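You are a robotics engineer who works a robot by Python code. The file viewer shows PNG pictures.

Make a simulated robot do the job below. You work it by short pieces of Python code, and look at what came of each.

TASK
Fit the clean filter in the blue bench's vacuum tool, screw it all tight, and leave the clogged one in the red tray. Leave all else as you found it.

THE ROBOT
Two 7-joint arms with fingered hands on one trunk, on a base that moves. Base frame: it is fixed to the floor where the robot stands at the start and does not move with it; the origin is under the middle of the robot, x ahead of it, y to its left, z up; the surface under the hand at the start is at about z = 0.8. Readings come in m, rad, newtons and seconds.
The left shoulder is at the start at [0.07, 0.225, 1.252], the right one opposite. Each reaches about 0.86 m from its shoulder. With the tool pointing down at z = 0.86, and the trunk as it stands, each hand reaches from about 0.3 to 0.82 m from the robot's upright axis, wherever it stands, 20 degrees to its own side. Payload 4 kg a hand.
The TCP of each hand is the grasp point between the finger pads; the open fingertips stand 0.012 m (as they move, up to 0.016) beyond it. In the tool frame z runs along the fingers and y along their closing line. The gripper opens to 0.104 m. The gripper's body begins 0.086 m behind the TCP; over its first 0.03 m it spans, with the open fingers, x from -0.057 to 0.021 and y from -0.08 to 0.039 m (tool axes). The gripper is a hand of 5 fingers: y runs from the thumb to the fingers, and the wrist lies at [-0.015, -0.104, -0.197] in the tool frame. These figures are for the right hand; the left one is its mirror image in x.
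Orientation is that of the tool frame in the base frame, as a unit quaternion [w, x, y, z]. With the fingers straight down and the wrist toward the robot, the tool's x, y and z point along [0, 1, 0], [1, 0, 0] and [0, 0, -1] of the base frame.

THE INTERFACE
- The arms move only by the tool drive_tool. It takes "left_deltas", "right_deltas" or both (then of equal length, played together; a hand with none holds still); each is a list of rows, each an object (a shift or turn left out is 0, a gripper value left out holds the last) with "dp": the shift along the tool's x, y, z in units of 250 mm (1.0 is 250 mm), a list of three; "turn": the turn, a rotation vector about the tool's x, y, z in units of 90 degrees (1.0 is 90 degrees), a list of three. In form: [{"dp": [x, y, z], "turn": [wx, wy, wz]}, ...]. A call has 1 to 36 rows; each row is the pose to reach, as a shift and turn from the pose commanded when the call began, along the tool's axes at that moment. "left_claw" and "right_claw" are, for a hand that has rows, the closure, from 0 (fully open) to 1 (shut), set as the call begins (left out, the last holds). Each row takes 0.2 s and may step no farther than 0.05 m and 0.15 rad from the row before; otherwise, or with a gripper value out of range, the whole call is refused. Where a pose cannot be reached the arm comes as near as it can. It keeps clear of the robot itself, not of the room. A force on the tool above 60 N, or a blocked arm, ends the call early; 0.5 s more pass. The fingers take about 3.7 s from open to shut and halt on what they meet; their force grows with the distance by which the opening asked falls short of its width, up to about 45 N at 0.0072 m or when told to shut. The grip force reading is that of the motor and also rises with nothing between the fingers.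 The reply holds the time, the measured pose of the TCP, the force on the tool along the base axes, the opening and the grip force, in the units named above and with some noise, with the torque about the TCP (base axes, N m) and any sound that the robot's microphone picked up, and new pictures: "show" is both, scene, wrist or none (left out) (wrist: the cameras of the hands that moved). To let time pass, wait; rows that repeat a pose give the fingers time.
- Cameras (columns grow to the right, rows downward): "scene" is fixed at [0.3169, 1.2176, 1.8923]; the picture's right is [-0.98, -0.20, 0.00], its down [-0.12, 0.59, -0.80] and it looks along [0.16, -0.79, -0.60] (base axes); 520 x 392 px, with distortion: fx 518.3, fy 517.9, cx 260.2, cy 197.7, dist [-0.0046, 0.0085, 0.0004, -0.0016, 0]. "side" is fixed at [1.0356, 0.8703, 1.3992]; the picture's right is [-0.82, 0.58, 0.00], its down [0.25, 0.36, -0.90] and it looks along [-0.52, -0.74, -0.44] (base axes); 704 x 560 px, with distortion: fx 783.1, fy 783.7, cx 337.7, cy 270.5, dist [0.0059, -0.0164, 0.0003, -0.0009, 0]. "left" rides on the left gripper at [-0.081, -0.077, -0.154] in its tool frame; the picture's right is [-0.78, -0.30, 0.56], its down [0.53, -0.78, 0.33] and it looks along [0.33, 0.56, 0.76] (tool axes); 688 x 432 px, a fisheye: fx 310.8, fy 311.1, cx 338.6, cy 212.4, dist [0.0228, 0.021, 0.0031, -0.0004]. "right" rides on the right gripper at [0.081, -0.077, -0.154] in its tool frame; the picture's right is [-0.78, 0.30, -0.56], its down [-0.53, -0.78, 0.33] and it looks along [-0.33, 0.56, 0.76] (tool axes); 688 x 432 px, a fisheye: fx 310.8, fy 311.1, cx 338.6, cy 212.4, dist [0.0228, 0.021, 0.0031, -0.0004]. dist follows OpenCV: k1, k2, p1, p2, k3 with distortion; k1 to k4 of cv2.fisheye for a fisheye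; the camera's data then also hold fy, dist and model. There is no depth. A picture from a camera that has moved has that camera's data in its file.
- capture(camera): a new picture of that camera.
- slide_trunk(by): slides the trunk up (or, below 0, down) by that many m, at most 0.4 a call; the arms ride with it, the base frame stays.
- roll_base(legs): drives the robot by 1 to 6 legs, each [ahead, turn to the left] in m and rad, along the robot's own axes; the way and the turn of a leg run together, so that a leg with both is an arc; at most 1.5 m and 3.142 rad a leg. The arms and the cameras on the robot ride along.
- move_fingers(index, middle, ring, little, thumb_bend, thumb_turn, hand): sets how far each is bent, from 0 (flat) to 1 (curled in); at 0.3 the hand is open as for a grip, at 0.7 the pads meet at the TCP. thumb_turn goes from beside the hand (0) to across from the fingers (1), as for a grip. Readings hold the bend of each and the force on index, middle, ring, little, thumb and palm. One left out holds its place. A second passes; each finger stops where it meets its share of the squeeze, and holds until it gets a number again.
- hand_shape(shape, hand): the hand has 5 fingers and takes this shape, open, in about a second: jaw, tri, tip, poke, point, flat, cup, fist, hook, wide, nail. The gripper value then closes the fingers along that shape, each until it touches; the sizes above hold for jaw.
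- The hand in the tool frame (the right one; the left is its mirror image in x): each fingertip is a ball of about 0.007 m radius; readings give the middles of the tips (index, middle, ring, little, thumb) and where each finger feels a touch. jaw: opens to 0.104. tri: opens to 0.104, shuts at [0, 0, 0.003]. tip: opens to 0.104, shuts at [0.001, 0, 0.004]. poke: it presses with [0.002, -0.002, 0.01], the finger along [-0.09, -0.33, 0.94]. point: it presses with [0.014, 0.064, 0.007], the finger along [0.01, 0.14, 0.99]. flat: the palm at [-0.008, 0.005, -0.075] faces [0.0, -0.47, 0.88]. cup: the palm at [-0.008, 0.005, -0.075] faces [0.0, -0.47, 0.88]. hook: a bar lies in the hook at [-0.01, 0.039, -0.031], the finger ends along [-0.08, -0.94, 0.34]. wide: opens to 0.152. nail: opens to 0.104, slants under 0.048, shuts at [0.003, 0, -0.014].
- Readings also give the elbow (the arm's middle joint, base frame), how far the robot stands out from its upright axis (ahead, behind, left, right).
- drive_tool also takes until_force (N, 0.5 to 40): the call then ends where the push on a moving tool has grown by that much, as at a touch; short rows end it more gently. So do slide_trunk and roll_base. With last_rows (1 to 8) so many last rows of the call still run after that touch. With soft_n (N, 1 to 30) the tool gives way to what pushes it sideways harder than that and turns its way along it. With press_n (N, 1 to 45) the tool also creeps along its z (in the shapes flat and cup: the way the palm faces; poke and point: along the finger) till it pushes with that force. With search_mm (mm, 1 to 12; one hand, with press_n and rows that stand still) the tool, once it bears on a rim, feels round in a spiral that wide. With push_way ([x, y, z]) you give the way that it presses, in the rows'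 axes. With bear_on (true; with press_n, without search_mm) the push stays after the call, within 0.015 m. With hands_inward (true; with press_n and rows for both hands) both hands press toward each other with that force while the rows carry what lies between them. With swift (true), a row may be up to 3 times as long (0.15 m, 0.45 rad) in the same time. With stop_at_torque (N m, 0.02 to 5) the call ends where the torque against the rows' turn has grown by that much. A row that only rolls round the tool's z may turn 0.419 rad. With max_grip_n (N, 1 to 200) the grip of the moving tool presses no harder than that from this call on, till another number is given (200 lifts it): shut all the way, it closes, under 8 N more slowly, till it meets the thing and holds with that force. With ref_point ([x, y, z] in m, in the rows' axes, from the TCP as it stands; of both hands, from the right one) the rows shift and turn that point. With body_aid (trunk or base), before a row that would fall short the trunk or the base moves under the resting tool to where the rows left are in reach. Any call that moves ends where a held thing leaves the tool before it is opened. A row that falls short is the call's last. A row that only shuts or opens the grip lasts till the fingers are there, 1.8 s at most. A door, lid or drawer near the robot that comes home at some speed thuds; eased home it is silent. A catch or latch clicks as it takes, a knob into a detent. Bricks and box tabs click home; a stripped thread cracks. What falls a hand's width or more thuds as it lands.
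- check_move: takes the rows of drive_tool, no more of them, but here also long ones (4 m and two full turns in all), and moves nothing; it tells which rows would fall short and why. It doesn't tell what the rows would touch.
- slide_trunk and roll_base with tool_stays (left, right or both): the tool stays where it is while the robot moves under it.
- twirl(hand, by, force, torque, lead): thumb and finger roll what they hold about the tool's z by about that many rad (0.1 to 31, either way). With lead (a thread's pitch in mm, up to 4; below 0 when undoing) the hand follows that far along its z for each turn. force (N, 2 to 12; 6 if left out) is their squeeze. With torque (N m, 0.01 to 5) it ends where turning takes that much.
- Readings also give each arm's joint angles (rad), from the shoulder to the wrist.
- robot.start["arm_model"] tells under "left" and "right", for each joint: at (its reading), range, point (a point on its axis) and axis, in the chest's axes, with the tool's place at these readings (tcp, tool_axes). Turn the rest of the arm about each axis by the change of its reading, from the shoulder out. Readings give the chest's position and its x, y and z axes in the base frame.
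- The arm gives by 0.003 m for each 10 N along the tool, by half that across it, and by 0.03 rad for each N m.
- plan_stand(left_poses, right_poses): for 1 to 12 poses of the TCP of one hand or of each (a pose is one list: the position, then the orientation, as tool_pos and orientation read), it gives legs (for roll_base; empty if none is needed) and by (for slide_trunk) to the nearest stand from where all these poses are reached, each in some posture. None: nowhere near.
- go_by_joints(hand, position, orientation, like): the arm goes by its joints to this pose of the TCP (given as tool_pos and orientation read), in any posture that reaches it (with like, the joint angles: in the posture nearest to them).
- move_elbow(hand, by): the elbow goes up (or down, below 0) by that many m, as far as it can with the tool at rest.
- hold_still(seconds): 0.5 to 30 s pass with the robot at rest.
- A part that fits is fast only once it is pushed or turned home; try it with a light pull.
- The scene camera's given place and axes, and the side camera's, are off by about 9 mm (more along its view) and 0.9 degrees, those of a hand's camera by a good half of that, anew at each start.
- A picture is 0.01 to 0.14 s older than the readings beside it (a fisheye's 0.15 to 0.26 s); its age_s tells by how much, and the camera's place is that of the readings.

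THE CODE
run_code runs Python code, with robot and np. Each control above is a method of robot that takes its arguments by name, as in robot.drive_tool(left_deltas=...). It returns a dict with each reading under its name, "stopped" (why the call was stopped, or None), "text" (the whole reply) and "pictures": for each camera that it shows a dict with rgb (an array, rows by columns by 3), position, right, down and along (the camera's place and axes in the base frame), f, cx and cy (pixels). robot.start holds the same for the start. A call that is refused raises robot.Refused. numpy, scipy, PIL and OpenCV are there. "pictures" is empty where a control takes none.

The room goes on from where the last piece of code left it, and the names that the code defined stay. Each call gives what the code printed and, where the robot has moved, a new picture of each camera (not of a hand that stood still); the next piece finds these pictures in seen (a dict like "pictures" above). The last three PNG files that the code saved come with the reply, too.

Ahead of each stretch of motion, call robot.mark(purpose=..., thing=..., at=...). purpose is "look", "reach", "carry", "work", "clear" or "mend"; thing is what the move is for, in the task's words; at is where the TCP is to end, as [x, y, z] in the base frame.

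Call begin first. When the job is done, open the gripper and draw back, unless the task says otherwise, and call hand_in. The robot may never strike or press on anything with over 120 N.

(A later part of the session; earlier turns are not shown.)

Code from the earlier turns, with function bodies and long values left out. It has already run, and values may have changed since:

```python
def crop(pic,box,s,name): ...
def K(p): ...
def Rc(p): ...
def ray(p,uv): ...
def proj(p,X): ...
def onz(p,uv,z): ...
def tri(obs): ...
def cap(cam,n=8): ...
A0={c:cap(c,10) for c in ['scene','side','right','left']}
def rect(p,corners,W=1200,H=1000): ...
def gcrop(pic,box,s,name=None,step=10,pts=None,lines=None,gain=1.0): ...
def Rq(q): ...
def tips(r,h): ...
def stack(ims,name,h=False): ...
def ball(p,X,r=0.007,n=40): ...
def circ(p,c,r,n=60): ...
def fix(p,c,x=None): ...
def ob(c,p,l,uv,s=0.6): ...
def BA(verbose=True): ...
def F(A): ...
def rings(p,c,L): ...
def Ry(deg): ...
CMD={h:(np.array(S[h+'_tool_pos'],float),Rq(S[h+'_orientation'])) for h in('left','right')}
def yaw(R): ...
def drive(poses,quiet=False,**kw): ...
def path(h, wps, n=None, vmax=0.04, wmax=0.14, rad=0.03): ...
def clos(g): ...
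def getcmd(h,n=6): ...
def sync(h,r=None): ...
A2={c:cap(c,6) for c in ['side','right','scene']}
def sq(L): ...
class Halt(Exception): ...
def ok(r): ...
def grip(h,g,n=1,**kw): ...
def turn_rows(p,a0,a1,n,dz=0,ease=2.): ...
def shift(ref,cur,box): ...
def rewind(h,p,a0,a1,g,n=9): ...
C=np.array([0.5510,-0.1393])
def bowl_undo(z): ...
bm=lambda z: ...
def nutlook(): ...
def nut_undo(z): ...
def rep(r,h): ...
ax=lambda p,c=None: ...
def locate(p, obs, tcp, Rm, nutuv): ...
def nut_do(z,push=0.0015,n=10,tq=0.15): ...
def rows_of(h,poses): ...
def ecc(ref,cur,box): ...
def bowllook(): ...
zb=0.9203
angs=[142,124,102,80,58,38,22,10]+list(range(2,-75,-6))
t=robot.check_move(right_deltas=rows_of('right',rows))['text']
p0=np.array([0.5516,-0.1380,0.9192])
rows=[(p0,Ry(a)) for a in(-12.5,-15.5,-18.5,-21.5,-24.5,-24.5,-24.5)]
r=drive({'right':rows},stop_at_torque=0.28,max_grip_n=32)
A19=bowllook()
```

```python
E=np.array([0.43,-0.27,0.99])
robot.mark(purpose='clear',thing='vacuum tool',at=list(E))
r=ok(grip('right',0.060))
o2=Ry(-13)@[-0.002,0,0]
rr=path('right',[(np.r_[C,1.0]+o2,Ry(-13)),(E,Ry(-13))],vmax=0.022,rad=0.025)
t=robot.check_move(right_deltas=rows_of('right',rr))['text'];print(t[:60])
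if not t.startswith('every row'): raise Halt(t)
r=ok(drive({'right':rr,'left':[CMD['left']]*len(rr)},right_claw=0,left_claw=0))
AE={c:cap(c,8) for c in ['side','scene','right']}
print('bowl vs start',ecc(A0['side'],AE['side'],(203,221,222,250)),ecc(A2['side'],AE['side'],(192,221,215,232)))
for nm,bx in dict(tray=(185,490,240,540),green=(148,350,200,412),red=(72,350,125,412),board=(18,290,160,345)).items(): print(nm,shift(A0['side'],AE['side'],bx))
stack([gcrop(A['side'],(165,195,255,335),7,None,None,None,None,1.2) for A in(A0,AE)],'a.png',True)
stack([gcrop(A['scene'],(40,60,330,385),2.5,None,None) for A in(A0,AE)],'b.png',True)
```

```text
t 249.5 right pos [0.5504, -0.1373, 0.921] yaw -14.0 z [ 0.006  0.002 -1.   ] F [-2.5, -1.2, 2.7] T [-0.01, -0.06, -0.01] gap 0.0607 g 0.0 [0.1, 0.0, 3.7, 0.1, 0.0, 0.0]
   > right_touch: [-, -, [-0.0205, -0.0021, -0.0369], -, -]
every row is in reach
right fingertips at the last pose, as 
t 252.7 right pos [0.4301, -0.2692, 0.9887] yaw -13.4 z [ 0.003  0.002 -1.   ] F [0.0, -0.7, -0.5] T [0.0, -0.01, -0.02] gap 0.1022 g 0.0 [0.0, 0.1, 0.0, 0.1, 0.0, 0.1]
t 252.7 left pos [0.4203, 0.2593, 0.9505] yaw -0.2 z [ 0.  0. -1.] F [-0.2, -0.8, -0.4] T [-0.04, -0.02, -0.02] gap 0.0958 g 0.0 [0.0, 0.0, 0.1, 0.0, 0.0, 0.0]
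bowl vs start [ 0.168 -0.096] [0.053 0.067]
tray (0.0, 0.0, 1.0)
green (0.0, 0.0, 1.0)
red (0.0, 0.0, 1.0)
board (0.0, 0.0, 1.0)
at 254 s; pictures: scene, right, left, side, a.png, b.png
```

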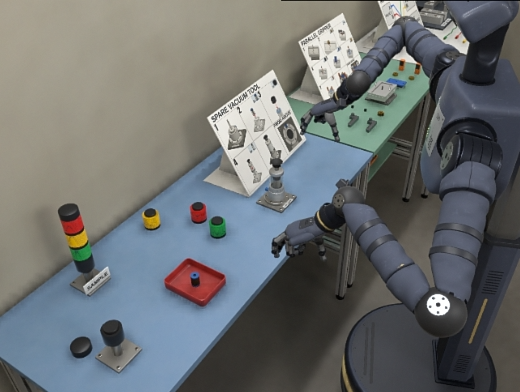

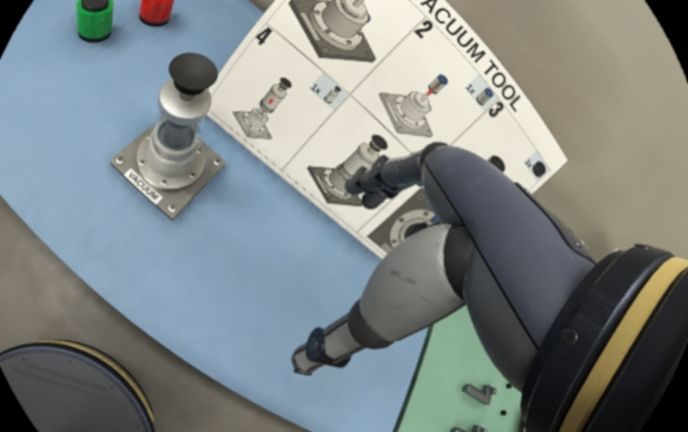

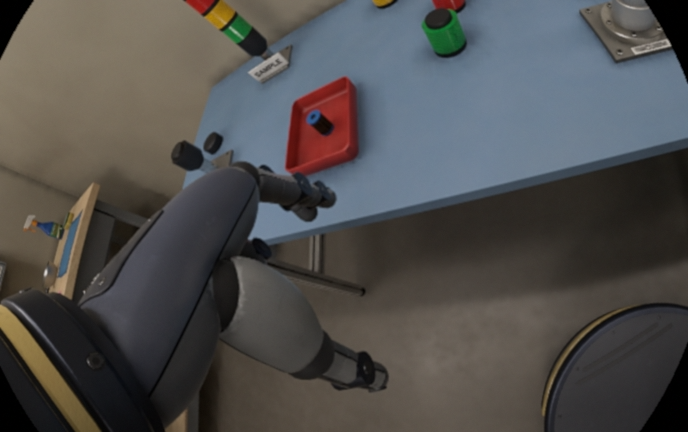

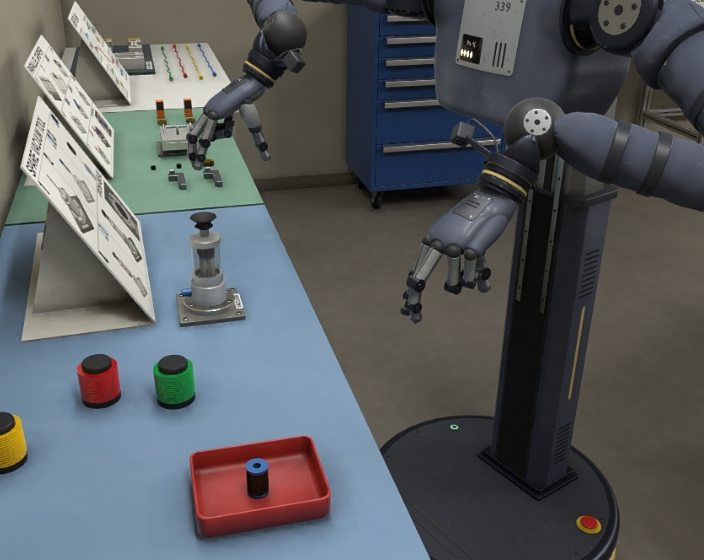

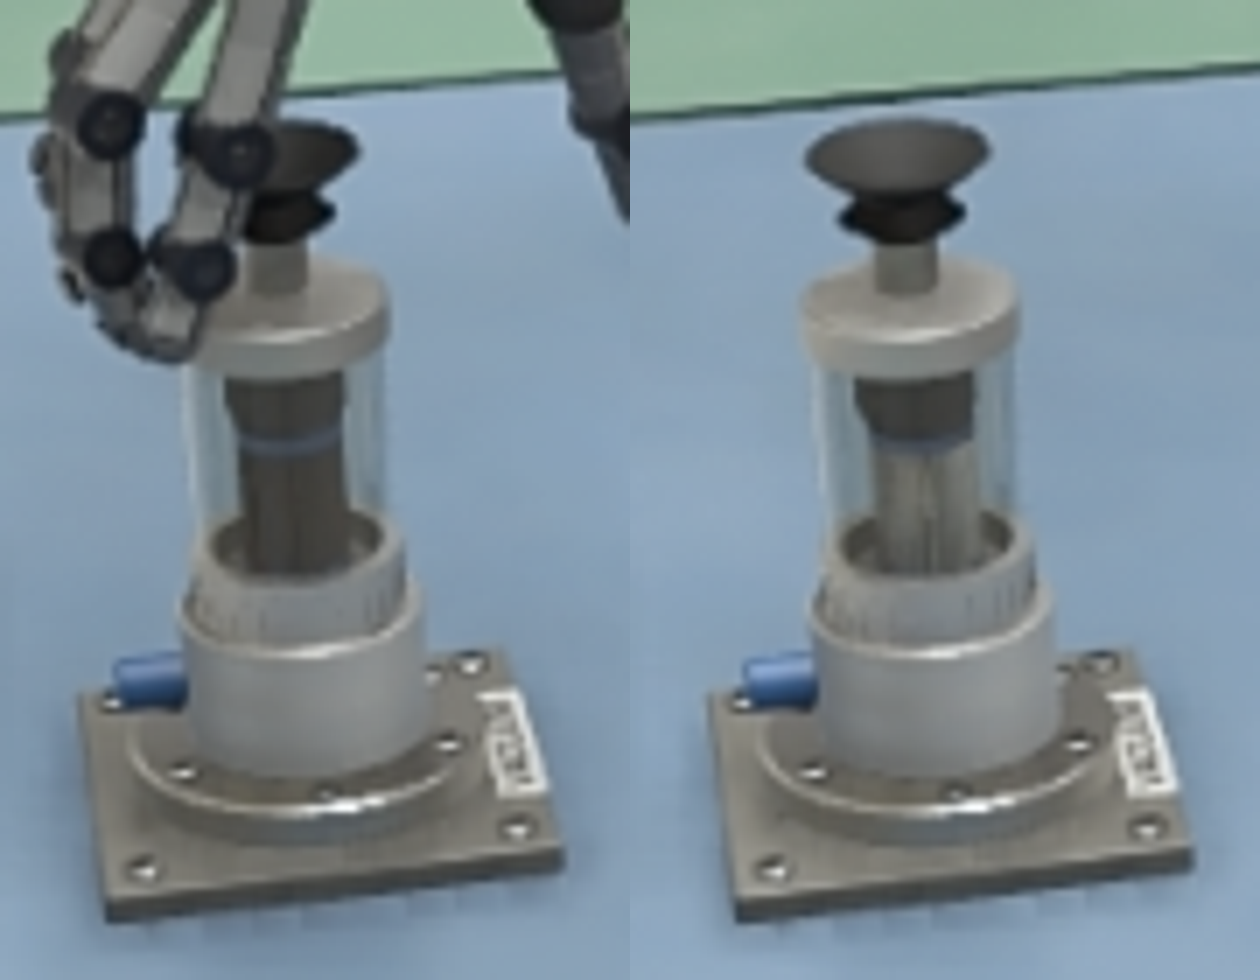

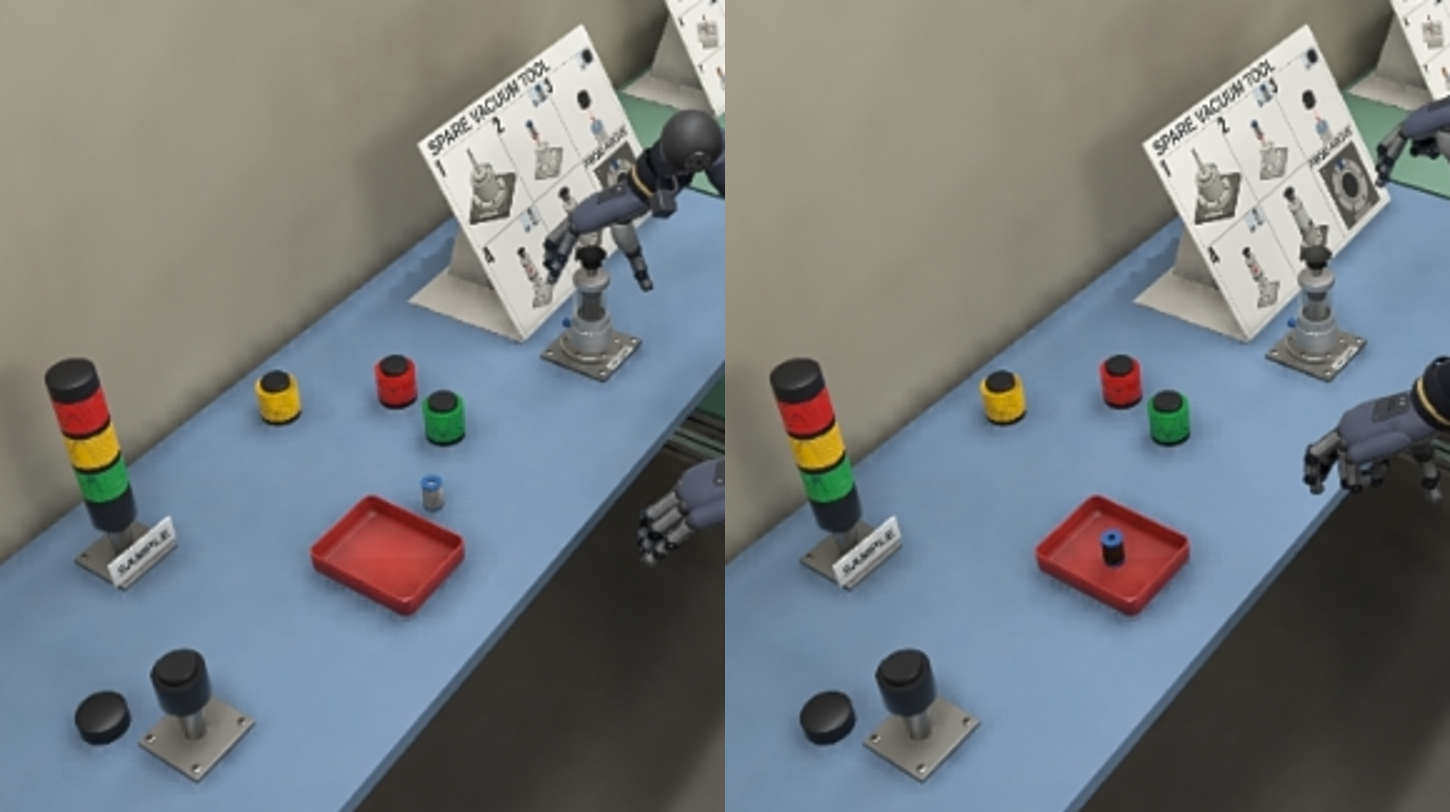

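Request:
hand_in()

```text
Handed in.
```

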